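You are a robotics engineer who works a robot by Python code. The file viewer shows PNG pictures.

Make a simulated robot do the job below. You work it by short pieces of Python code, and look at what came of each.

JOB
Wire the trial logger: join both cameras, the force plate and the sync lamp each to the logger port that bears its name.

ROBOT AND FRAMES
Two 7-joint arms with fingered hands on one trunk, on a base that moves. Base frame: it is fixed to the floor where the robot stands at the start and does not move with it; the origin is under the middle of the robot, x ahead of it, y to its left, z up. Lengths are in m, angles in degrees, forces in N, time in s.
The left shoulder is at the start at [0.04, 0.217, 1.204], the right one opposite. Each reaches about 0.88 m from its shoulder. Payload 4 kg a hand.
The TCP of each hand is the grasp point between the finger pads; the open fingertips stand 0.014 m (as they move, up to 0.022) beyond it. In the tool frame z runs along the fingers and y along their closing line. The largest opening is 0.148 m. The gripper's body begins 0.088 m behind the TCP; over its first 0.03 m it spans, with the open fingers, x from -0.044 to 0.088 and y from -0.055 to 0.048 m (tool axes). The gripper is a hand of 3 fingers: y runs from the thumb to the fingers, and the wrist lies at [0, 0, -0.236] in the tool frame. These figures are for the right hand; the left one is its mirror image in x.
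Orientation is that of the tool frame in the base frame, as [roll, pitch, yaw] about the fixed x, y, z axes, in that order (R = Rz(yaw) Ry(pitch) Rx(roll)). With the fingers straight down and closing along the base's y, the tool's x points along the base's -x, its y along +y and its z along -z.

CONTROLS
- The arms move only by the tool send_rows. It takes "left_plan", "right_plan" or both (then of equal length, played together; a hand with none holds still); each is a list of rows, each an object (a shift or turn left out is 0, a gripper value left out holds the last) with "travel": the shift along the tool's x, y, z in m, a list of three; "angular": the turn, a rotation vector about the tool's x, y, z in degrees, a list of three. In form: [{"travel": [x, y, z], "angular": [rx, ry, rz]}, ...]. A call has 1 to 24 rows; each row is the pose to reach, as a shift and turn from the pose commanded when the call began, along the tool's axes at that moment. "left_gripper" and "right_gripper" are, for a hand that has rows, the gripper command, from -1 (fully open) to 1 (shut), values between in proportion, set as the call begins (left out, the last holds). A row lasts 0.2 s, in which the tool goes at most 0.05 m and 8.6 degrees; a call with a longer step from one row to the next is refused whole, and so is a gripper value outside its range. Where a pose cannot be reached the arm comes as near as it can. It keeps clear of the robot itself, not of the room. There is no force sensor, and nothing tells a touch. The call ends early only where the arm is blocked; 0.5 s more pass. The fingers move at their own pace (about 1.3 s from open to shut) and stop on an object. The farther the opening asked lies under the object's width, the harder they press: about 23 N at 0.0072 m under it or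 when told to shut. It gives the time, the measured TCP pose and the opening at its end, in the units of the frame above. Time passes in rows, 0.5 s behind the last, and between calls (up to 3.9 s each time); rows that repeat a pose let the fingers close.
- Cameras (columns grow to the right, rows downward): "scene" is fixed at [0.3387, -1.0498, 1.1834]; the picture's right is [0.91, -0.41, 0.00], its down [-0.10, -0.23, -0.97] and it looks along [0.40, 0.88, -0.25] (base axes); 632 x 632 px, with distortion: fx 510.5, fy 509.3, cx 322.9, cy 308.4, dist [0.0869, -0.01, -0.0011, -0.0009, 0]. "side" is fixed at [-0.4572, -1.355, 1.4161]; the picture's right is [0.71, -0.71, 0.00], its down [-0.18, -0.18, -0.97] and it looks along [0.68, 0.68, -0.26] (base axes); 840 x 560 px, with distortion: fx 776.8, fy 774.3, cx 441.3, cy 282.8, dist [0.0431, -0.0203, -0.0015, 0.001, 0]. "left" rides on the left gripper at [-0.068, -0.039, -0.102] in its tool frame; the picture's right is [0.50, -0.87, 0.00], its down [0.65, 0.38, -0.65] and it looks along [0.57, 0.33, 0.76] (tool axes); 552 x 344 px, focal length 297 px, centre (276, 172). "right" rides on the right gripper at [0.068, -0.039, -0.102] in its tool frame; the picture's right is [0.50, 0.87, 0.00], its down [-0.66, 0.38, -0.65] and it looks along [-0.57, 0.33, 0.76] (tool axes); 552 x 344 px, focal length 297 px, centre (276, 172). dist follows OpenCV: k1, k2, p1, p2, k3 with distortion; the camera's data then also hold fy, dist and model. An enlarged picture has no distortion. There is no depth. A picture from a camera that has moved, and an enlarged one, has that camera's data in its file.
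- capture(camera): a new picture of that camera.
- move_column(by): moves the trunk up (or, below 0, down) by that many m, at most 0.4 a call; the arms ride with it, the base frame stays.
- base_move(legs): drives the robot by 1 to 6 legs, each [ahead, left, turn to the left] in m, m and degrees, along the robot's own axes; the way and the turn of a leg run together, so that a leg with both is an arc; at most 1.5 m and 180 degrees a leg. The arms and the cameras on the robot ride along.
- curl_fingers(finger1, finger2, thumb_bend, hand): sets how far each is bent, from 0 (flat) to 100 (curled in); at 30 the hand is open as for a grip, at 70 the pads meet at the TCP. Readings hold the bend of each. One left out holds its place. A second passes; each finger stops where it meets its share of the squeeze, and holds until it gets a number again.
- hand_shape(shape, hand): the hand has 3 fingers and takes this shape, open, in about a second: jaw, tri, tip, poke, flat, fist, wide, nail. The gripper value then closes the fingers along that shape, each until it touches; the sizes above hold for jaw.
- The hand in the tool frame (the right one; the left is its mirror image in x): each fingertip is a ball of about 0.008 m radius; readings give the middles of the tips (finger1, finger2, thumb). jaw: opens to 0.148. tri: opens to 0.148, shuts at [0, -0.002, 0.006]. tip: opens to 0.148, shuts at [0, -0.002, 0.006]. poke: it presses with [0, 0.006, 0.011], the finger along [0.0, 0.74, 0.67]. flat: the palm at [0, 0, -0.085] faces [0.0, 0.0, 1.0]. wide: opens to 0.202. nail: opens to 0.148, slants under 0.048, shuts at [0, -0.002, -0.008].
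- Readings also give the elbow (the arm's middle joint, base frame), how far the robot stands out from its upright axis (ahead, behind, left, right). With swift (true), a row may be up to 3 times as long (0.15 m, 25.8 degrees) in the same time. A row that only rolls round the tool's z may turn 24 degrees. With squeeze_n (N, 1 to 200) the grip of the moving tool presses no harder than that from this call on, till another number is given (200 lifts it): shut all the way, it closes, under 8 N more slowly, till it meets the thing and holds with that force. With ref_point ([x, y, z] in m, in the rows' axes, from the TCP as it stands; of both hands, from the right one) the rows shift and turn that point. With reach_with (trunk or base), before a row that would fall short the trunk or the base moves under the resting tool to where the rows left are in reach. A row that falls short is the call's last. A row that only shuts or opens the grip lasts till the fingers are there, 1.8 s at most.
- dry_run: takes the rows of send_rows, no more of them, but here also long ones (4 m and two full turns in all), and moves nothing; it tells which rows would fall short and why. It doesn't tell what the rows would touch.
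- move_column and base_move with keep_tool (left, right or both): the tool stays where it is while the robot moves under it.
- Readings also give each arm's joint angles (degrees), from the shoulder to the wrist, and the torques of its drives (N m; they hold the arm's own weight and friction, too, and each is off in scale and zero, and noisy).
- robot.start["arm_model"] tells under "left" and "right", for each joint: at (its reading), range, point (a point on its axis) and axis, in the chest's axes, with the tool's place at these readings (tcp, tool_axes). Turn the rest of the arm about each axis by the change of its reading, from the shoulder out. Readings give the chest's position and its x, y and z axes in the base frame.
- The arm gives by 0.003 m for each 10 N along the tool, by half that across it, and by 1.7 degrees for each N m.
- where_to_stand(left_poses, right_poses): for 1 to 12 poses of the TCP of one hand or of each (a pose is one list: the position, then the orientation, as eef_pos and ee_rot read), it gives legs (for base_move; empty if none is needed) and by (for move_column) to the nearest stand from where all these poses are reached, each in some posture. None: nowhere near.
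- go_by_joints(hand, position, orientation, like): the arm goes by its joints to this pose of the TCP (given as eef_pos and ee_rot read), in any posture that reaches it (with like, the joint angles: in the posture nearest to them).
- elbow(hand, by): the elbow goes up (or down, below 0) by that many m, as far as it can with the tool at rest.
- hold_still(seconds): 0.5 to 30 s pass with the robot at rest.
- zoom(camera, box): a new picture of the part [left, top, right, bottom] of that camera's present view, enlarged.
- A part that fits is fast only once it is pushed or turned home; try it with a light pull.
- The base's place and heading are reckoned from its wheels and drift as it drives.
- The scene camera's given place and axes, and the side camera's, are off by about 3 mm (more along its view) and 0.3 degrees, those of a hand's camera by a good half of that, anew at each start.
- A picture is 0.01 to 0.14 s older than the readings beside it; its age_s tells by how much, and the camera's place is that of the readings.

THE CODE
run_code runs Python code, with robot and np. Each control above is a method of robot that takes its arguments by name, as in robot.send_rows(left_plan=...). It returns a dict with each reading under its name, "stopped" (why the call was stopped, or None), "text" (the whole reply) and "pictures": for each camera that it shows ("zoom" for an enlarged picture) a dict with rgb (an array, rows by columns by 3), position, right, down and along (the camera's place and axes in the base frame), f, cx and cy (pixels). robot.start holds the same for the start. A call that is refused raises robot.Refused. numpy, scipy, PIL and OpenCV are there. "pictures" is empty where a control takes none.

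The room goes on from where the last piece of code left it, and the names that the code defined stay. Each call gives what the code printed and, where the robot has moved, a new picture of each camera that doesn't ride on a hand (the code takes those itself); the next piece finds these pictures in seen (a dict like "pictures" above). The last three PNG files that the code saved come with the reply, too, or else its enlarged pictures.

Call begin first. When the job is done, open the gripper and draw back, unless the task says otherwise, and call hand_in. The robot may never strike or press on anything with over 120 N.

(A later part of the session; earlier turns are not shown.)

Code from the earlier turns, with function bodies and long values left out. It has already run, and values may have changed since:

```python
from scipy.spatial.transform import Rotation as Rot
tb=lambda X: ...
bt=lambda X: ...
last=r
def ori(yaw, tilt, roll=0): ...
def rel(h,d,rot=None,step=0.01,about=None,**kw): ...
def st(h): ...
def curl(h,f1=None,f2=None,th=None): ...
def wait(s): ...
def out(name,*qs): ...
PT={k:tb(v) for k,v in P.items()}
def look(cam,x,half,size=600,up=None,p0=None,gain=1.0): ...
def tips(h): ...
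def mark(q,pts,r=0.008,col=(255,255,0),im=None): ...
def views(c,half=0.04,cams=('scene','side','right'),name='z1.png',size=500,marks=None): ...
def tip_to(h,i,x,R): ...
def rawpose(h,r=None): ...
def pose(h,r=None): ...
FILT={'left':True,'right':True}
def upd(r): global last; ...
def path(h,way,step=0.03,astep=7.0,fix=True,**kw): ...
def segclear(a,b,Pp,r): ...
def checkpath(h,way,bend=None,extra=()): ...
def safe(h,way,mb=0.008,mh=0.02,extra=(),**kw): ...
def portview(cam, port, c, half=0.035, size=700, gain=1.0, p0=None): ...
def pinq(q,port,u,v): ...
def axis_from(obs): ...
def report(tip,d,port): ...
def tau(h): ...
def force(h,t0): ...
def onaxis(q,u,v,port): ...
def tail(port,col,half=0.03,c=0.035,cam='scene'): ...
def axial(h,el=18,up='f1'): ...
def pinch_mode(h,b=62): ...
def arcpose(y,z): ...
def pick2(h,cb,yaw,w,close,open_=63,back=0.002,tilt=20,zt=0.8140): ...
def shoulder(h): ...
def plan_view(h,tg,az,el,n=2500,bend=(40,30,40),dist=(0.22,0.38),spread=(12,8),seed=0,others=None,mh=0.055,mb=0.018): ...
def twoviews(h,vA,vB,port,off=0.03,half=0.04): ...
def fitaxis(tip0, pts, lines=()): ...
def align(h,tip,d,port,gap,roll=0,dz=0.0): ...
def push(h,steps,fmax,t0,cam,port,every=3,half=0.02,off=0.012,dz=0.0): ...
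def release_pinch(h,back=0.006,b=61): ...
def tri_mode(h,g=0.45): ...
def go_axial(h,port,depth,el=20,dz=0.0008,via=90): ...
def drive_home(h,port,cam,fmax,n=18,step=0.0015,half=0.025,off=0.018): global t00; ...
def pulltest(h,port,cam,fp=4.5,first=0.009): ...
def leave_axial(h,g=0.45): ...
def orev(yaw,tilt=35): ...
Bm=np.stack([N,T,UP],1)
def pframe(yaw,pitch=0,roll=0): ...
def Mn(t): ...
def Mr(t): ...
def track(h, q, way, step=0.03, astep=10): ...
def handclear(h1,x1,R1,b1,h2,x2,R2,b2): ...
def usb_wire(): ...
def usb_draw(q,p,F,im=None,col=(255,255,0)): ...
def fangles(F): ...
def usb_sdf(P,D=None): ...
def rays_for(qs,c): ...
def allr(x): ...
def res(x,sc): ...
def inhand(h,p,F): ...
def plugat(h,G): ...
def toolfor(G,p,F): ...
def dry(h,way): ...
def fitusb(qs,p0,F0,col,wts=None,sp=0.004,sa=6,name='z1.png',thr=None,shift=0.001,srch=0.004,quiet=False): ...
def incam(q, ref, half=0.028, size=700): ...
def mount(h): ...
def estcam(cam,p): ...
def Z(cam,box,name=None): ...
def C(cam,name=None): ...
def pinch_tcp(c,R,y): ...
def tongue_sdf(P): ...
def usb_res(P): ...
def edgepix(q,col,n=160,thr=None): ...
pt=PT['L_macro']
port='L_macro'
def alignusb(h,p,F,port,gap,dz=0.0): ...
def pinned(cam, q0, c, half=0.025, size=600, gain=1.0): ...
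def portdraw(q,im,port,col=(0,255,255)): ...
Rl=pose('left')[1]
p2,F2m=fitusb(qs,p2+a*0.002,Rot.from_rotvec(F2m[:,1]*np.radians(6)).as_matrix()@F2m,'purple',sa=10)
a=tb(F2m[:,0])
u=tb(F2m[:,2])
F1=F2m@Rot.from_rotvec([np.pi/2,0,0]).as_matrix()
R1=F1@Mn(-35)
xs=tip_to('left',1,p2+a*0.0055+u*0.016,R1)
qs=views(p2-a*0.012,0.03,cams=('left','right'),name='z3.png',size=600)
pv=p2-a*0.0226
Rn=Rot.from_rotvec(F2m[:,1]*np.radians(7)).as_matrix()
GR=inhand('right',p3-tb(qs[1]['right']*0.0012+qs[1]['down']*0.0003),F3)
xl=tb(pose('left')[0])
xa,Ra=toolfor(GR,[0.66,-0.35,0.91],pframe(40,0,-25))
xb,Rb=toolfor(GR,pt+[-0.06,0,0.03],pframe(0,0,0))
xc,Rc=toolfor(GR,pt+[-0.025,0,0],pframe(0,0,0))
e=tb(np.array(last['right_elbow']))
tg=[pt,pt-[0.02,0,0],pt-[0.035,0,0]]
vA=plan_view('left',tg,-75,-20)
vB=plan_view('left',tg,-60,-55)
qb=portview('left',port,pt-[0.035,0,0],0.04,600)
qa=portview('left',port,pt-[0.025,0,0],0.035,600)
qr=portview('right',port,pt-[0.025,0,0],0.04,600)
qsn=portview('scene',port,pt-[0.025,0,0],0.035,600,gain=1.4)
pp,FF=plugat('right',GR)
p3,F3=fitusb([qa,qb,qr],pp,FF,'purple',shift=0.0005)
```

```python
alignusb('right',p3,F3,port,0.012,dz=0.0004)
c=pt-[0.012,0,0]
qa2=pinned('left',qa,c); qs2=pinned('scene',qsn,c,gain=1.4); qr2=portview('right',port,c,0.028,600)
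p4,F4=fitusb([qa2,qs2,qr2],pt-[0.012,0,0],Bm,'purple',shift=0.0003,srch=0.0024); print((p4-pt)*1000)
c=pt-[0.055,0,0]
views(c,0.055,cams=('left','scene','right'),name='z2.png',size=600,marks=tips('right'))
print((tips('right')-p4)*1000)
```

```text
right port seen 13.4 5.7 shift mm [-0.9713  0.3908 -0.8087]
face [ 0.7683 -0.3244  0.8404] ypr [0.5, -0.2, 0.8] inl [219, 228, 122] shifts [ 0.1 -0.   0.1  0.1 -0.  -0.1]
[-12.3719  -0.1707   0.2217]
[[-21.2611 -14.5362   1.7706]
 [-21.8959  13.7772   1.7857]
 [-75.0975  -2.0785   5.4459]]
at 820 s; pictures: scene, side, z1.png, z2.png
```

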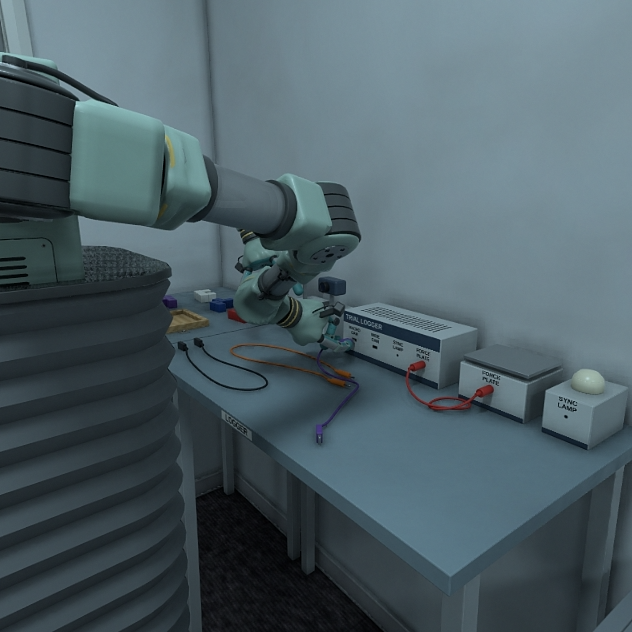

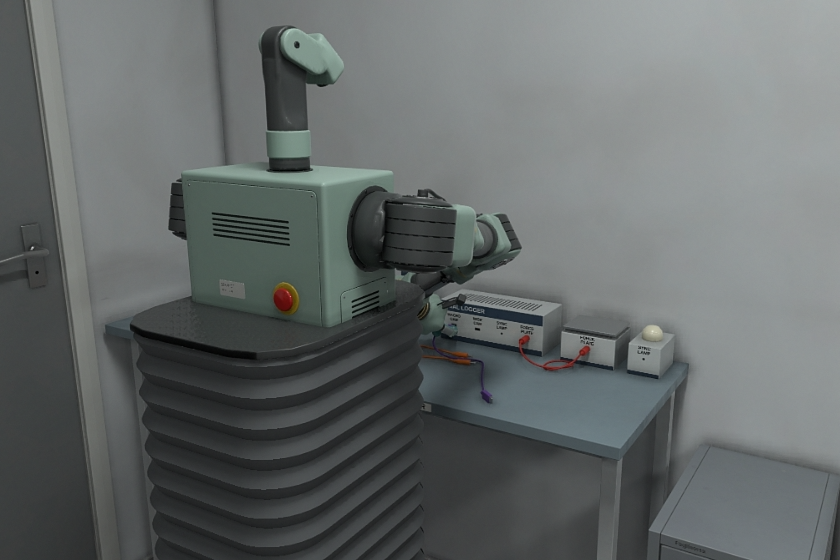

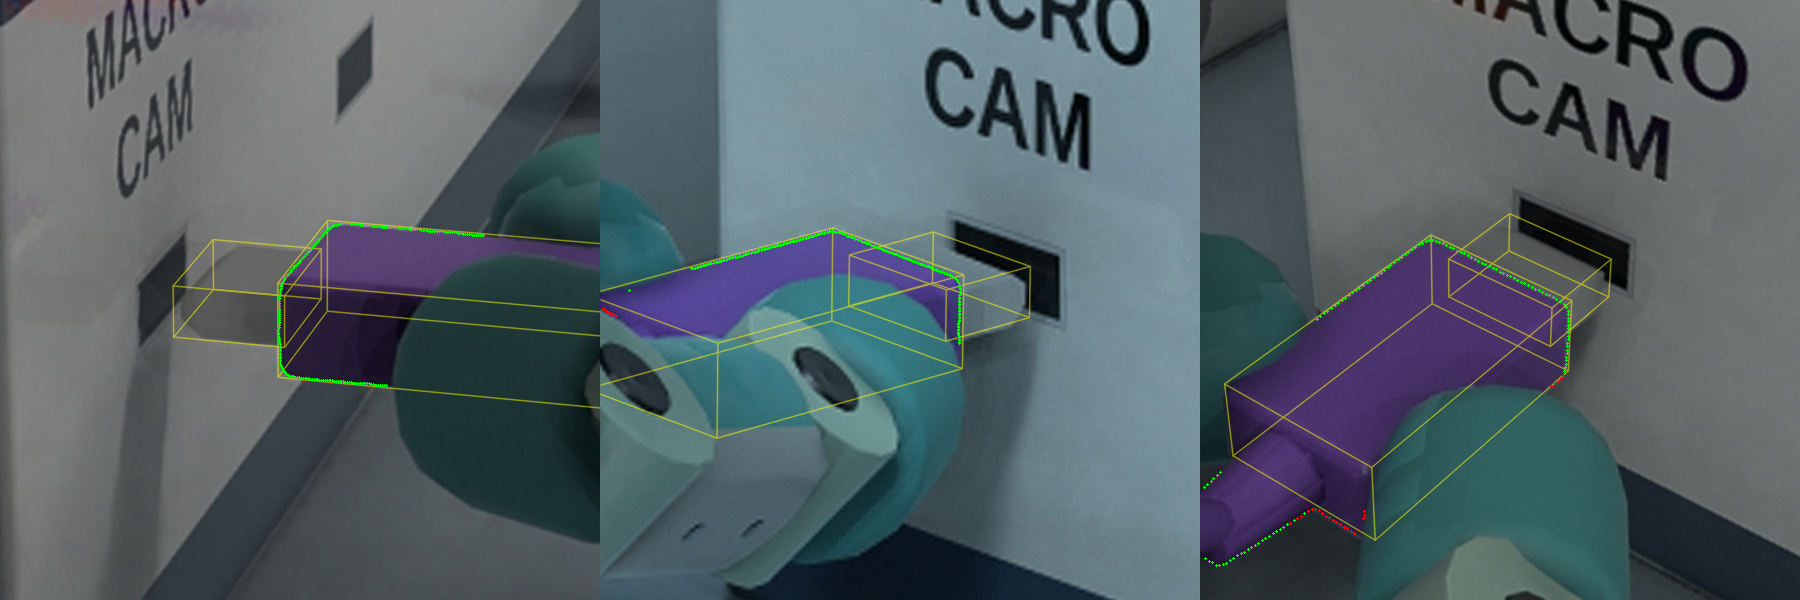

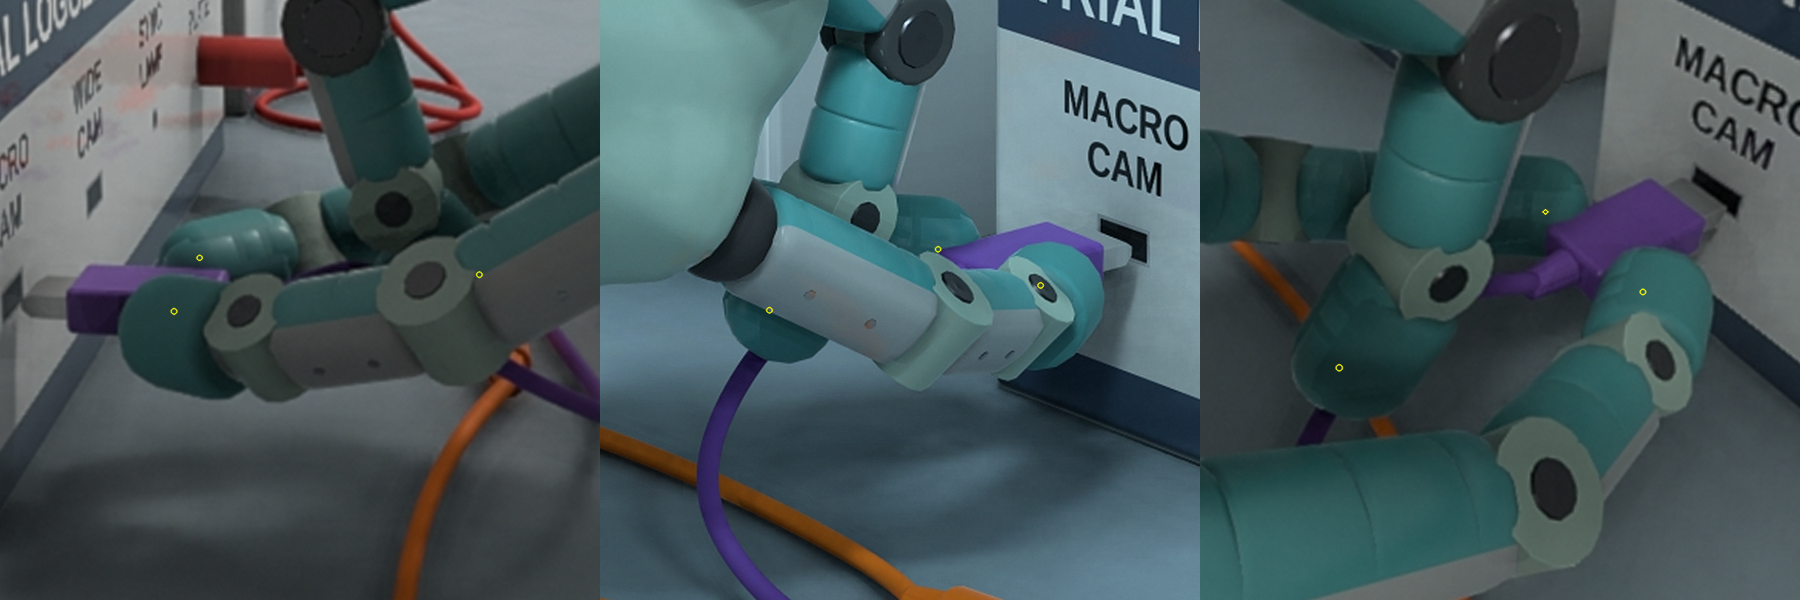

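```python
rel('right',[0.002,0.0001,0.0002]); t0=tau('right')
push('right',[0.0012]*6,5,t0,'left',port,every=2,half=0.018,off=0.008,dz=0.0001)
```

```text
0 [ 0.9  0.6 -0.7] [0.0047, 0.0057] [ 0.7447 -0.3253  0.8518] 0.7449
1 [ 0.4  0.8 -1.2] [0.0047, 0.0057] [ 0.7454 -0.3251  0.8524] 0.7461
2 [-1.5  0.8 -0.4] [0.0047, 0.0057] [ 0.7454 -0.3257  0.8526] 0.7473
3 [-1.4  0.7 -0.7] [0.0047, 0.0057] [ 0.7466 -0.3248  0.8515] 0.7485
4 [-0.6  2.1 -1.9] [0.0047, 0.0057] [ 0.7481 -0.3244  0.8522] 0.7497
5 [-4.6  0.4 -0.1] [0.0047, 0.0057] [ 0.7485 -0.3243  0.8524] 0.7509
at 824 s; pictures: scene, side, z1.png
```

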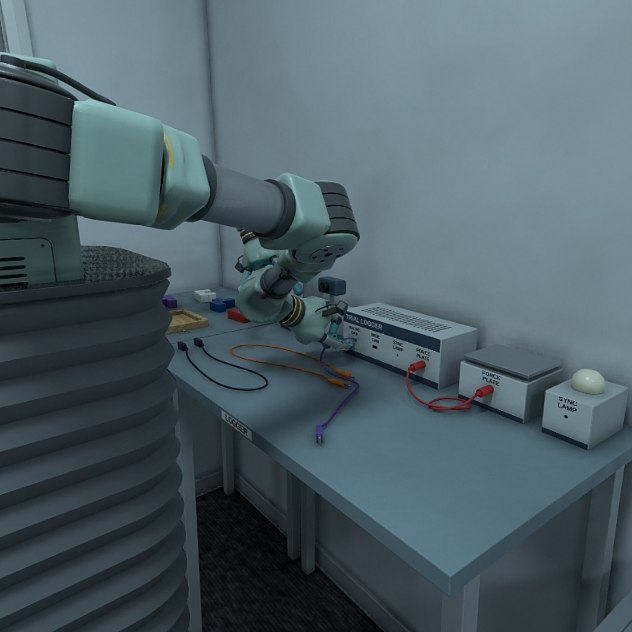

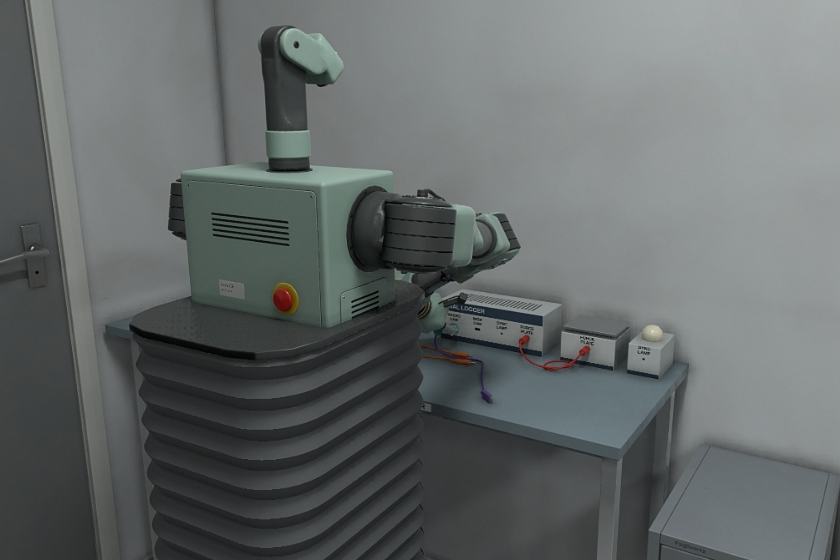

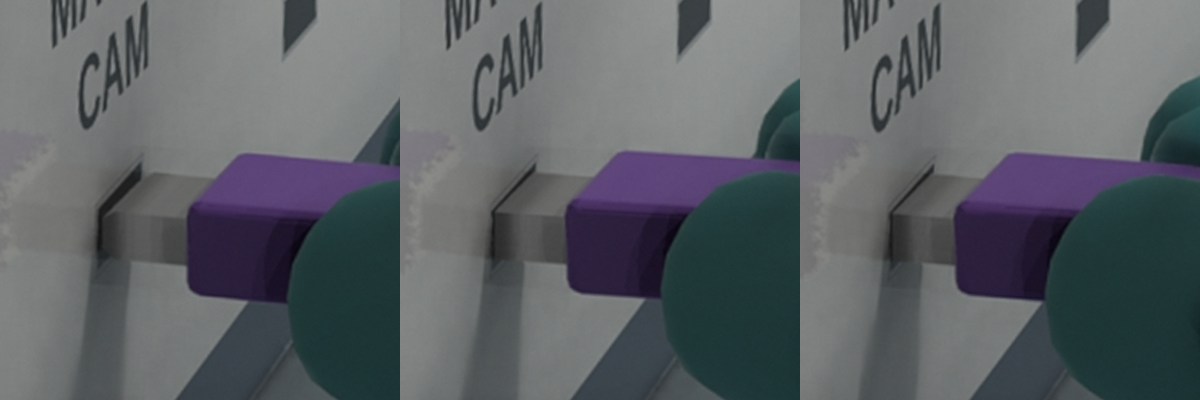

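```python
c=pt-[0.04,0,0]; ims=[]
for b in (93,89,86):
    curl('right',th=b); wait(0.8); print(b,last['right_bend'],last['right_fingertips'],force('right',t0),((tips('right')[2]-pt)*1000).round(1))
    ims.append(np.vstack([mark(look(cm,c,0.045,450,gain=1.4),tips('right'),0.0005) for cm in('left','right')]))
out('z1.png',*ims)
```

```text
93 [65.0, 65.0, 94.0] [[0.0142, 0.0054, 0.0084], [-0.0141, 0.0057, 0.009], [0.0006, 0.0252, -0.0276]] [-3.9  0.7 -0.5] [-66.3  -1.7   3.7]
89 [65.0, 65.0, 92.0] [[0.0142, 0.0054, 0.0084], [-0.0141, 0.0057, 0.009], [-0.0002, 0.0224, -0.0207]] [-3.2  0.2 -0.7] [-58.9  -0.8   2.7]
86 [65.0, 65.0, 90.0] [[0.0142, 0.0054, 0.0084], [-0.0141, 0.0057, 0.009], [0.0003, 0.0186, -0.017]] [-2.6  0.7 -0.8] [-53.8  -1.2   4.1]
at 830 s; pictures: scene, side, z1.png
```

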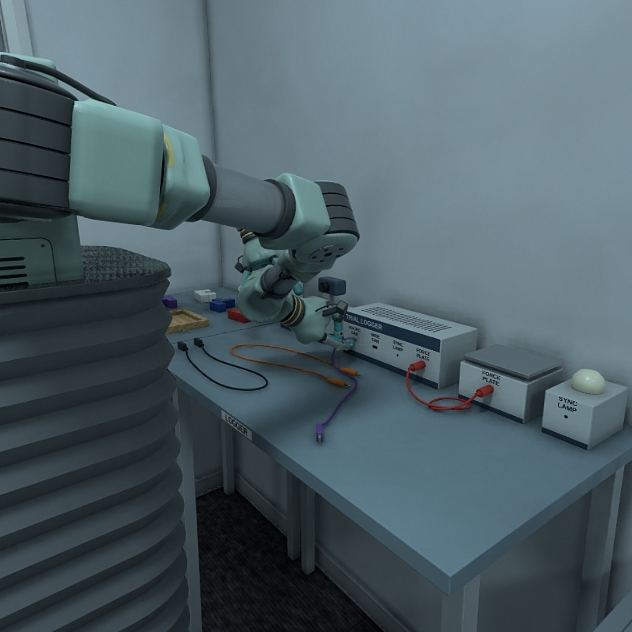

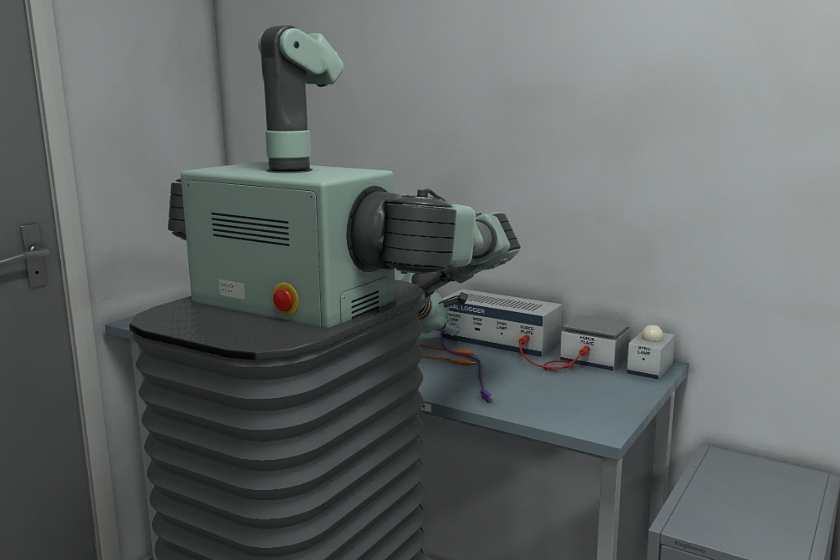

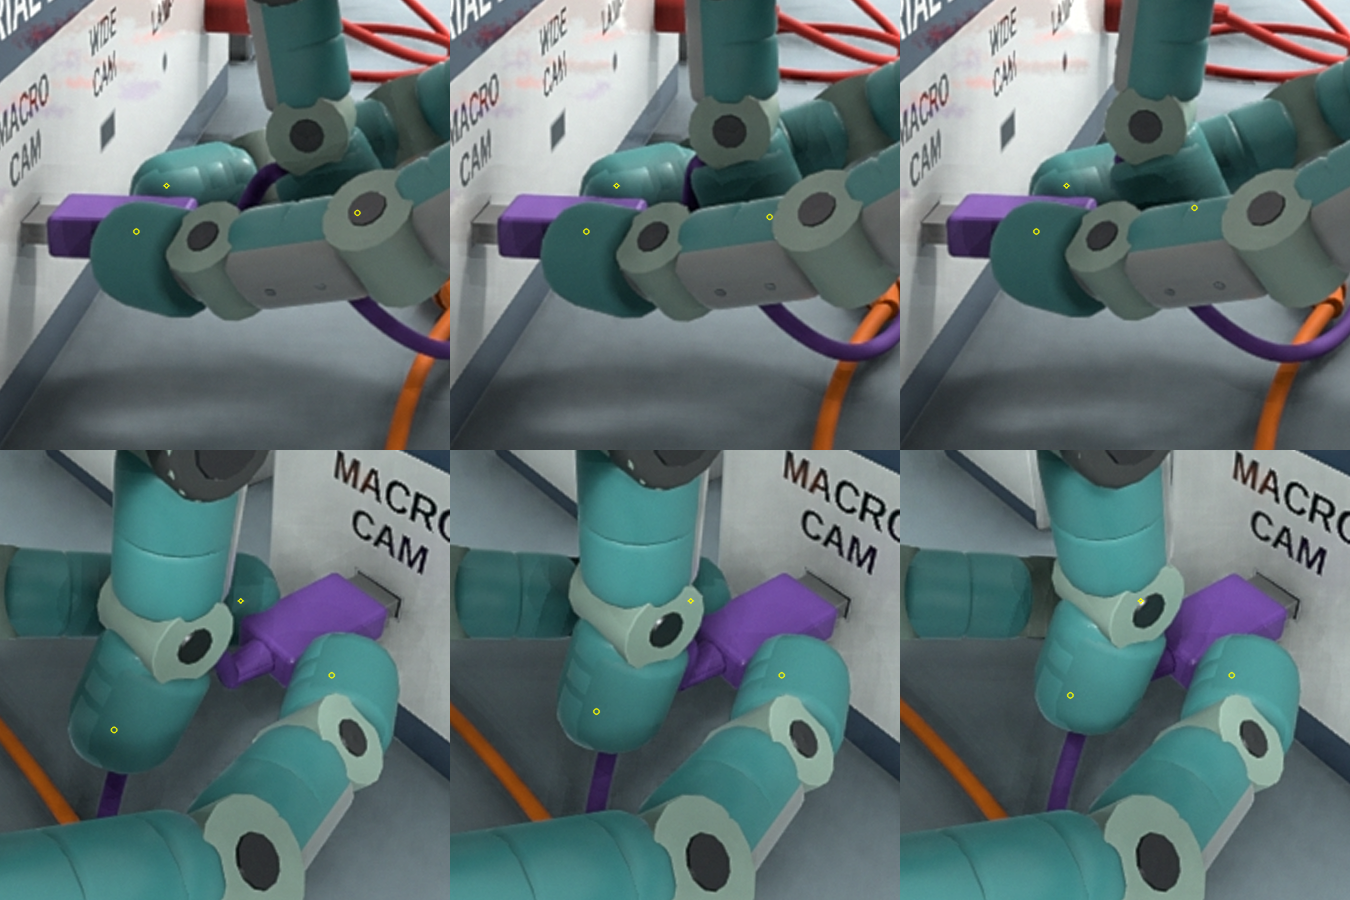

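```python
def push2(h,steps,fmax,t0,cam,port,every=2,dz=0.0,half=0.028,off=0.022,cam2=None):
    ims=[]
    for i,dn in enumerate(steps):
        rel(h,[dn,0,dz]); F=force(h,t0); print(i,F,((tips(h)-PT[port])*1000).round(1)[:,[0,2]].tolist(),tb(rawpose(h)[0])[0].round(4),tb(pose(h)[0])[0].round(4))
        if i%every==every-1 or F[0]<-fmax or i==len(steps)-1:
            ims.append(np.vstack([look(cm,PT[port]-[off,0,0],half,400,gain=1.4)['rgb'] for cm in ([cam]+([cam2] if cam2 else []))]))
        if F[0]<-fmax: break
    out('z1.png',*ims[-4:])
push2('right',[0.0013]*6,12,t0,'left',port,cam2='right',dz=0.0002)
```

```text
0 [-4.2 -0.1 -0.3] [[-23.7, 2.5], [-23.8, 3.0], [-51.3, 4.6]] 0.7504 0.7522
1 [-6.2 -0.4 -0.2] [[-22.4, 2.7], [-22.5, 3.2], [-50.0, 4.8]] 0.751 0.7535
2 [-6.2  0.3 -0.2] [[-21.1, 2.9], [-21.2, 3.4], [-49.5, 5.4]] 0.7507 0.7548
3 [-8.  -0.5  0.4] [[-19.8, 3.1], [-20.9, 2.7], [-48.2, 5.6]] 0.7527 0.7561
4 [-6.4  0.2  0.2] [[-18.5, 3.3], [-18.7, 2.8], [-46.6, 4.9]] 0.7541 0.7574
5 [-7.4 -0.   0.8] [[-17.2, 3.5], [-17.4, 3.0], [-45.3, 5.1]] 0.7541 0.7587
at 833 s; pictures: scene, side, z1.png
```

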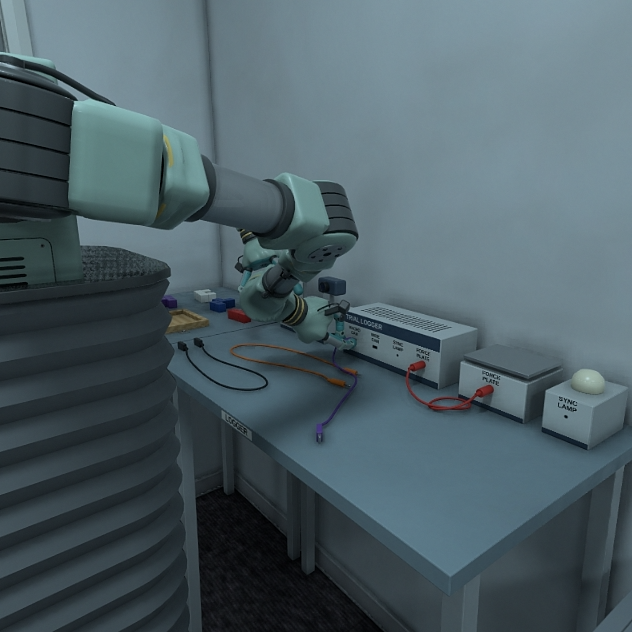

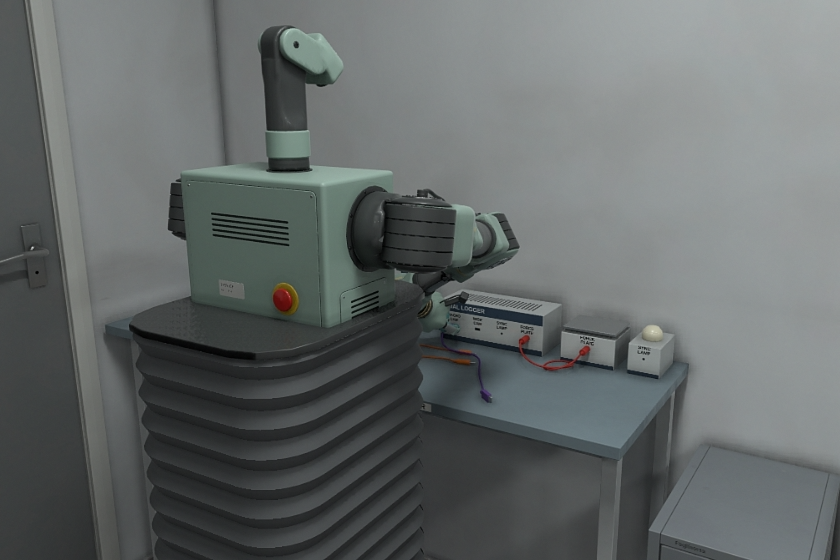

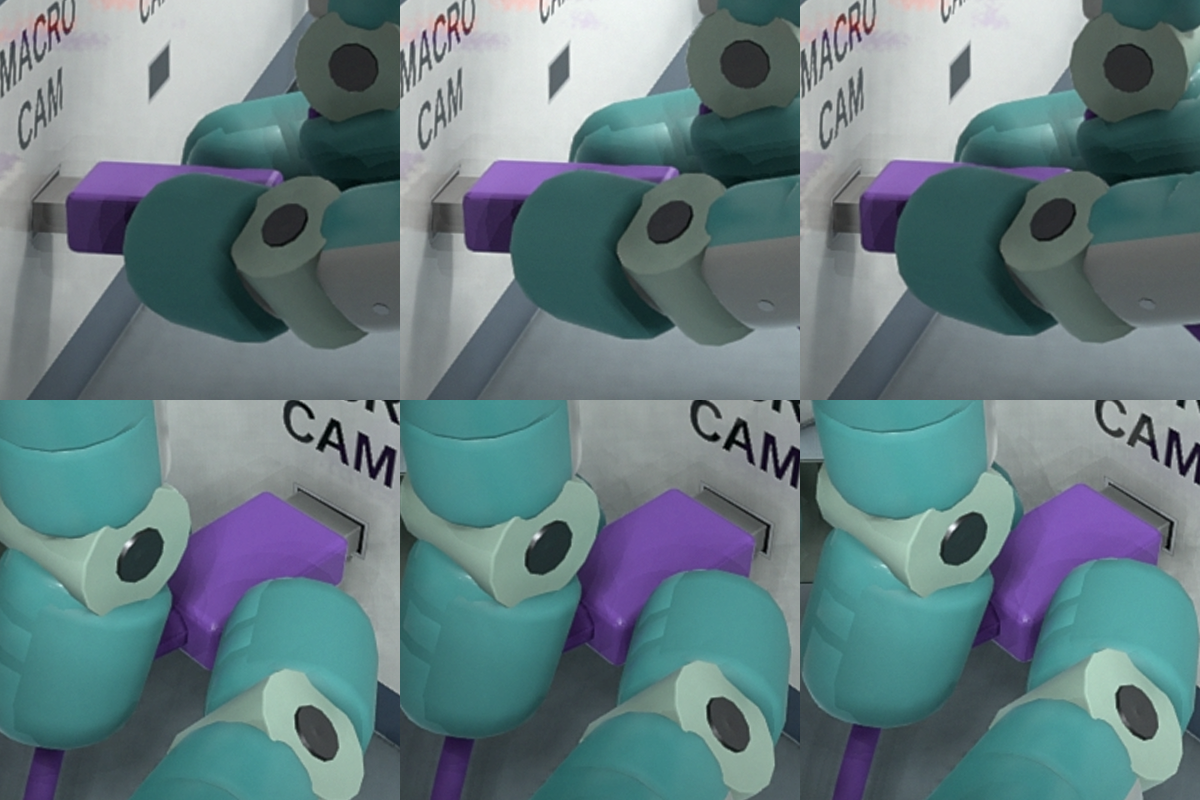

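```python
curl('right',th=84); wait(0.6); print(last['right_bend'],last['right_fingertips'],force('right',t0),((tips('right')[2]-pt)*1000).round(1))
push2('right',[0.0012]*4,14,t0,'left',port,cam2='right',every=1,dz=0.0001)
```

```text
[65.0, 65.0, 90.0] [[0.0142, 0.0054, 0.0084], [-0.0132, 0.0066, 0.0094], [-0.0002, 0.0181, -0.0169]] [-8.4 -0.2  1.3] [-45.7  -0.8   5.7]
0 [-6.8 -0.2  1.4] [[-15.0, 4.3], [-17.3, 3.7], [-46.7, 9.9]] 0.7573 0.7599
1 [-5.6  0.1 -0.3] [[-13.8, 4.4], [-16.1, 3.8], [-45.5, 9.0]] 0.7576 0.7611
2 [-7.4 -0.6  0.5] [[-12.6, 4.5], [-14.9, 3.9], [-44.3, 9.1]] 0.7588 0.7623
3 [-5.4  0.4 -0.2] [[-12.3, 3.7], [-13.9, 5.1], [-44.6, 9.1]] 0.7607 0.7635
at 836 s; pictures: scene, side, z1.png
```

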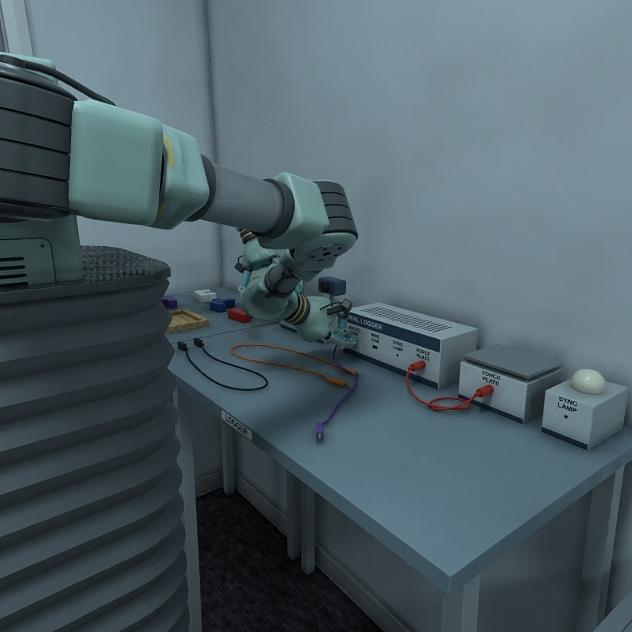

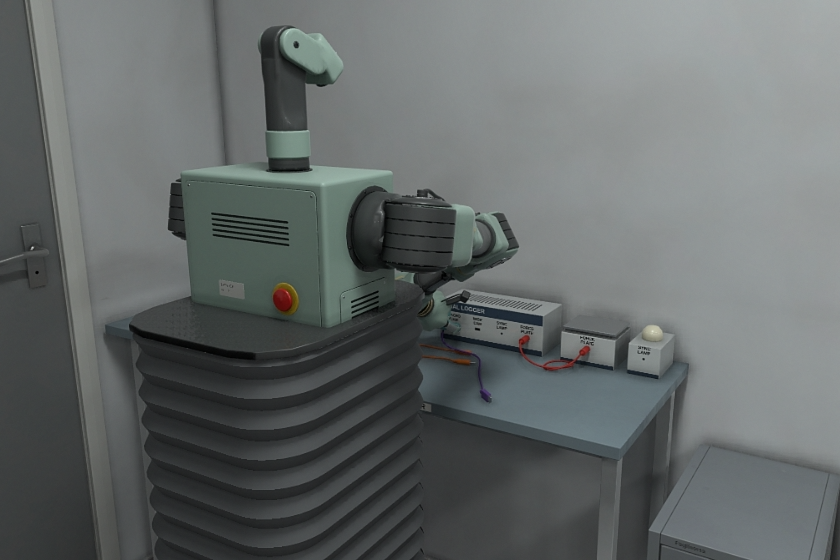

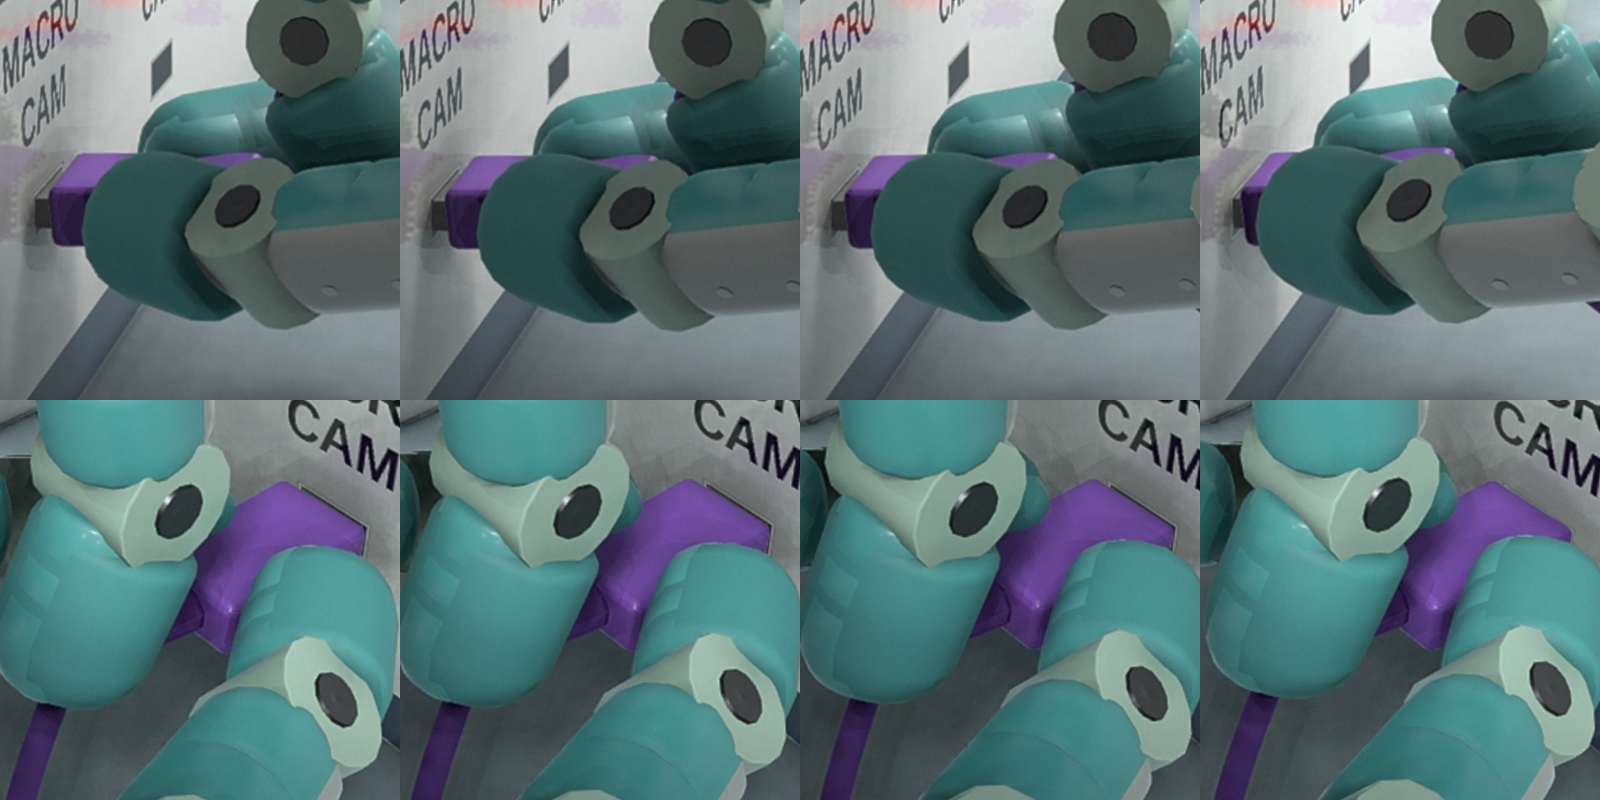

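```python
curl('right',th=100); rel('right',[-0.003,0,-0.001],step=0.003); print(force('right',t0))
curl('right',61,61); wait(0.5)
rel('right',[-0.009,0,-0.0025],step=0.004); print(((tips('right')-pt)*1000).round(1))
c=pt-[0.015,0,0]
qa2=pinned('left',qa,c); qs2=pinned('scene',qsn,c,gain=1.4); qr2=look('right',c,0.028,600)
out('z2.png',qa2,qs2,qr2)
p4,F4=fitusb([qa2,qs2],pt-[0.0015,0,0],Bm,'purple',shift=0.0002,srch=0.0024); print((p4-pt)*1000)
```

```text
[-1.2  1.3 -0.8]
[[-29.8 -22.5  -4.9]
 [-30.3  20.5  -3.1]
 [-76.   -1.    4.9]]
face [ 0.7796 -0.3241  0.8402] ypr [2.5, -0.2, -0.8] inl [220, 180] shifts [-0. -0. -0.  0.]
[-1.0756  0.1384 -0.0156]
at 841 s; pictures: scene, side, z2.png, z1.png
```

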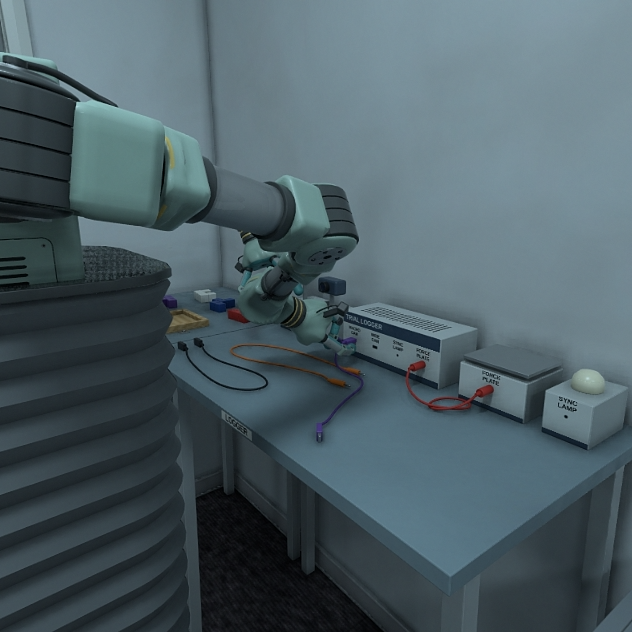

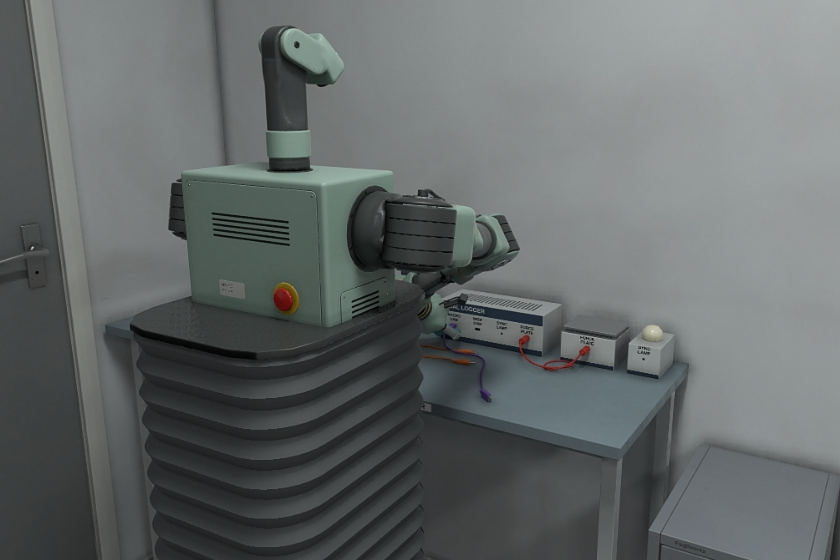

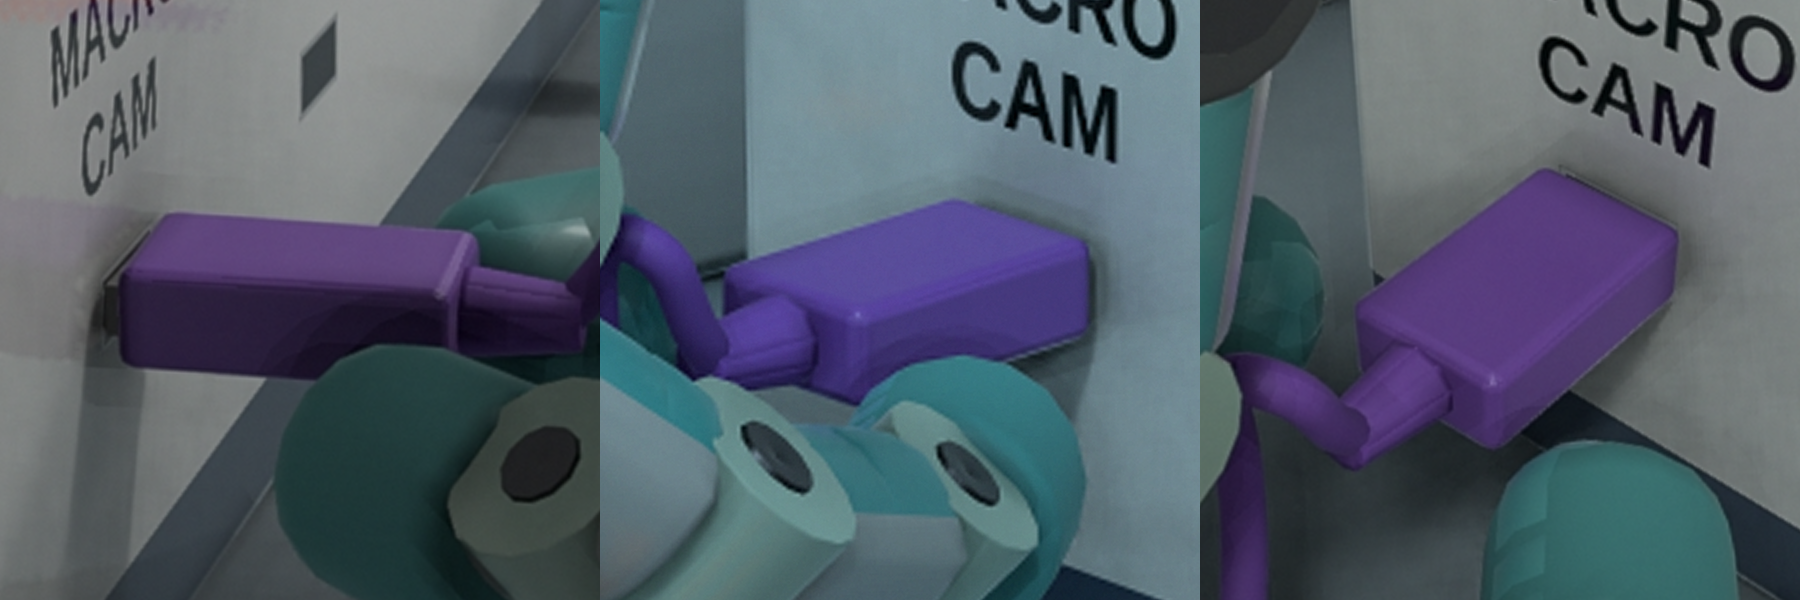

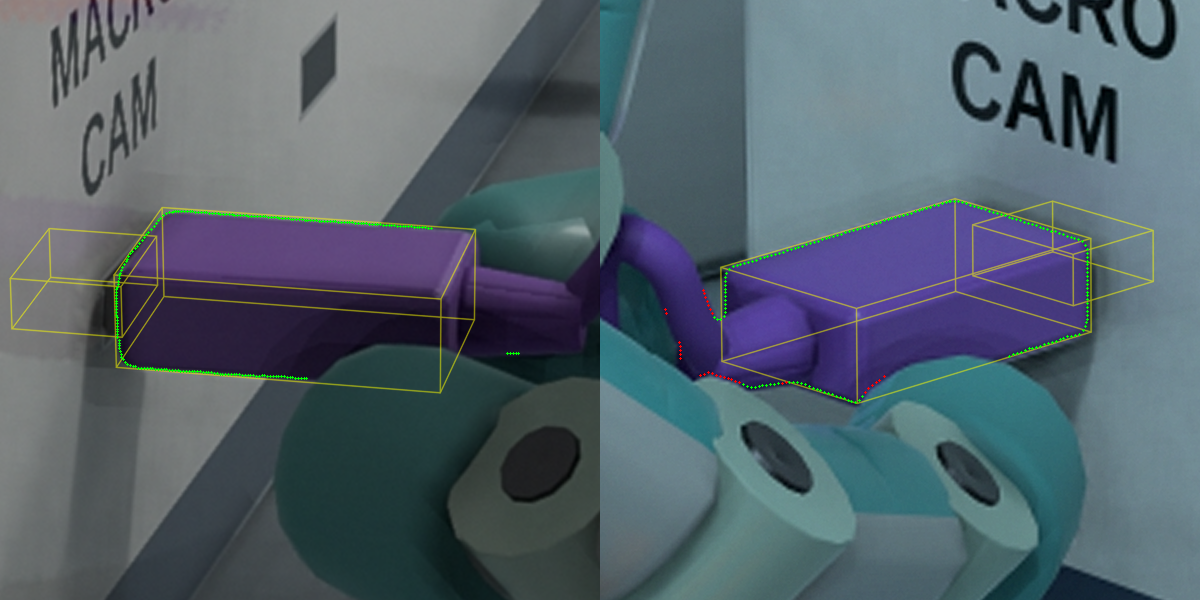

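```python
def rearpush_pose(h,port,gap,b=67,back=0.040):
    R=pose(h)[1]; y=np.interp(b,[60,63,66,70],[0.0132,0.0105,0.0075,0.004])
    return pinch_tcp(PT[port]-[gap+back,0,0],R,y),R
x,R=rearpush_pose('right',port,0.001,67,0.038); print(x-tb(pose('right')[0]))
rel('right',x-tb(pose('right')[0]),step=0.004); curl('right',67,67); wait(0.6); print(((tips('right')-pt)*1000).round(1))
rel('right',[0.001,0,0]); t0=tau('right')
push2('right',[0.0015]*8,14,t0,'left',port,cam2='right',every=2,dz=0.0002,half=0.025,off=0.018)
```

```text
[-0.0117  0.0005 -0.0011]
[[-38.3 -12.6  -0.6]
 [-39.2  12.3  -0.3]
 [-88.1  -1.2   3.9]]
0 [ 1.1  0.5 -0.3] [[-35.8, -0.4], [-36.7, -0.1], [-85.0, 3.4]] 0.7411 0.7423
1 [-0.6  0.9 -0.4] [[-34.3, -0.2], [-35.2, 0.1], [-84.4, 3.9]] 0.7433 0.7438
2 [-3.3 -0.8 -0.3] [[-32.6, 0.4], [-33.7, 0.3], [-84.3, 5.1]] 0.7438 0.7453
3 [-6.2 -1.7  0.1] [[-31.8, -0.6], [-31.5, 0.3], [-83.3, 5.3]] 0.7445 0.7468
4 [-7.4 -0.6  0.5] [[-31.5, -1.1], [-30.5, 1.2], [-79.6, 5.2]] 0.7465 0.7483
5 [-4.  -2.7  1.7] [[-29.2, -1.8], [-25.4, 1.9], [-80.4, 6.0]] 0.7478 0.7498
6 [-5.4 -3.5  1.5] [[-28.4, -1.1], [-25.7, 2.3], [-77.4, 4.0]] 0.7492 0.7513
7 [-7.8 -4.5  2.1] [[-27.3, -1.1], [-24.4, 1.9], [-75.9, 4.2]] 0.7505 0.7528
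at 852 s; pictures: scene, side, z1.png
```

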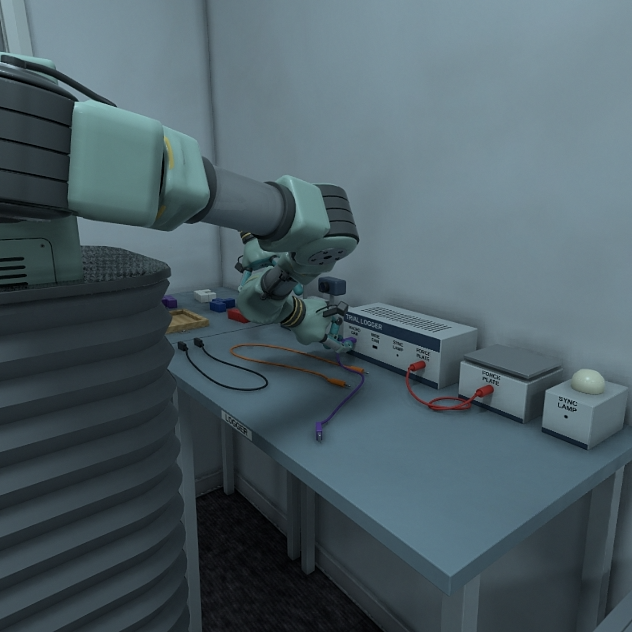

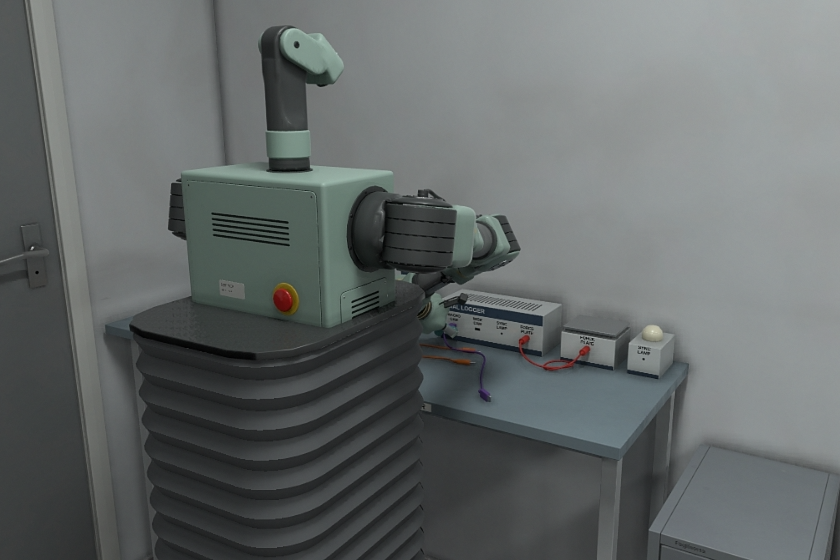

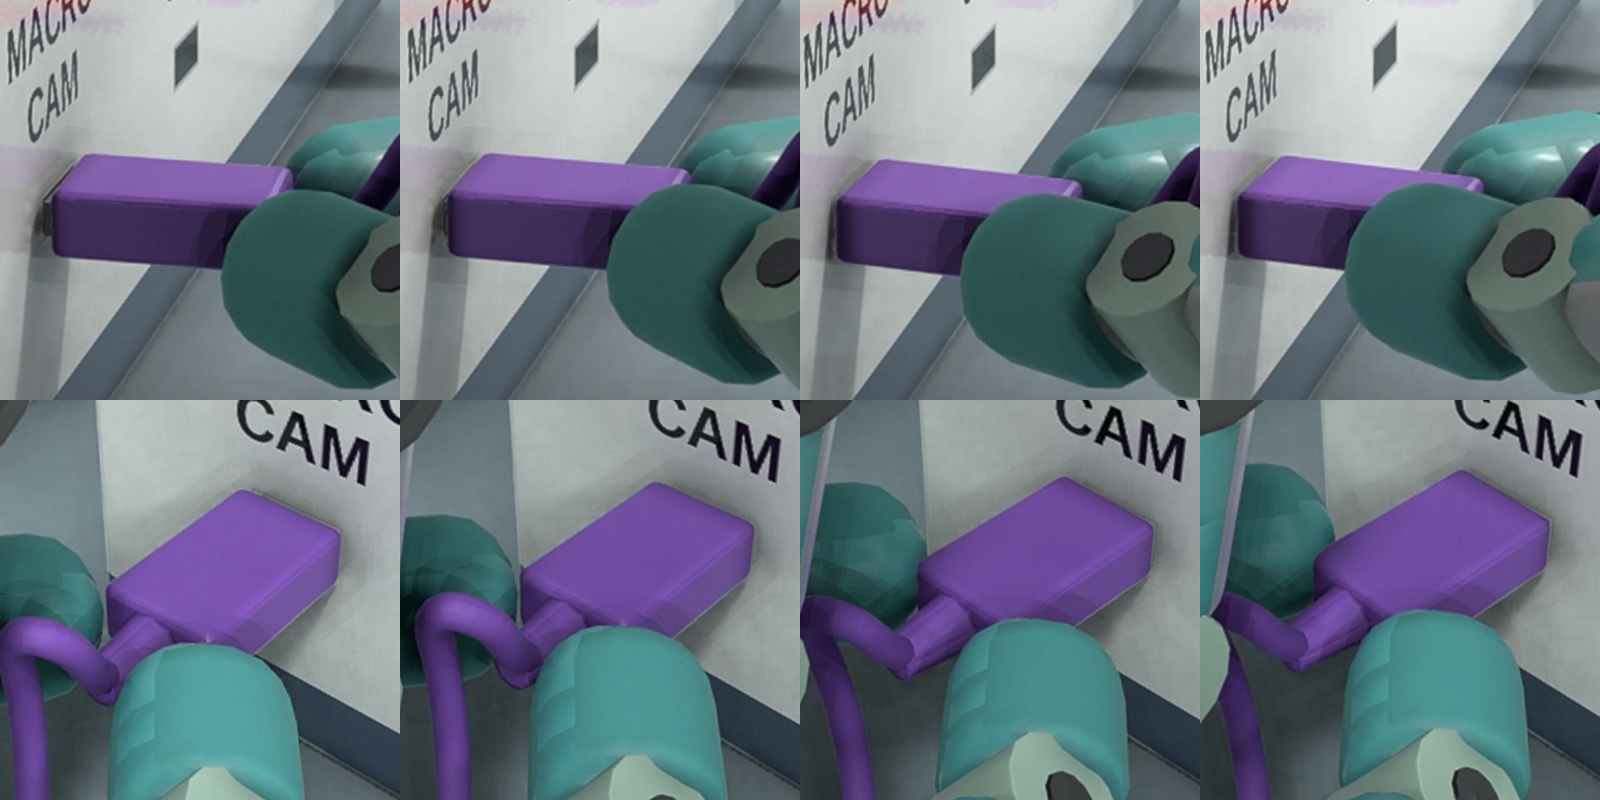

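```python
rel('right',[-0.008,0,-0.001],step=0.003); curl('right',61,61); wait(0.5)
c=pt-[0.015,0,0]
qa2=pinned('left',qa,c); qs2=pinned('scene',qsn,c,gain=1.4); qr2=look('right',c,0.028,600)
out('z2.png',qa2,qs2,qr2)
p4,F4=fitusb([qa2,qs2],pt-[0.0005,0,0],Bm,'purple',shift=0.0002,srch=0.0024); print((p4-pt)*1000)
```

```text
face [ 0.7806 -0.3238  0.8402] ypr [1.9, -0.8, -3.0] inl [243, 170] shifts [-0.   0.  -0.  -0.1]
[-0.0941  0.432   0.02  ]
at 856 s; pictures: scene, side, z2.png, z1.png
```

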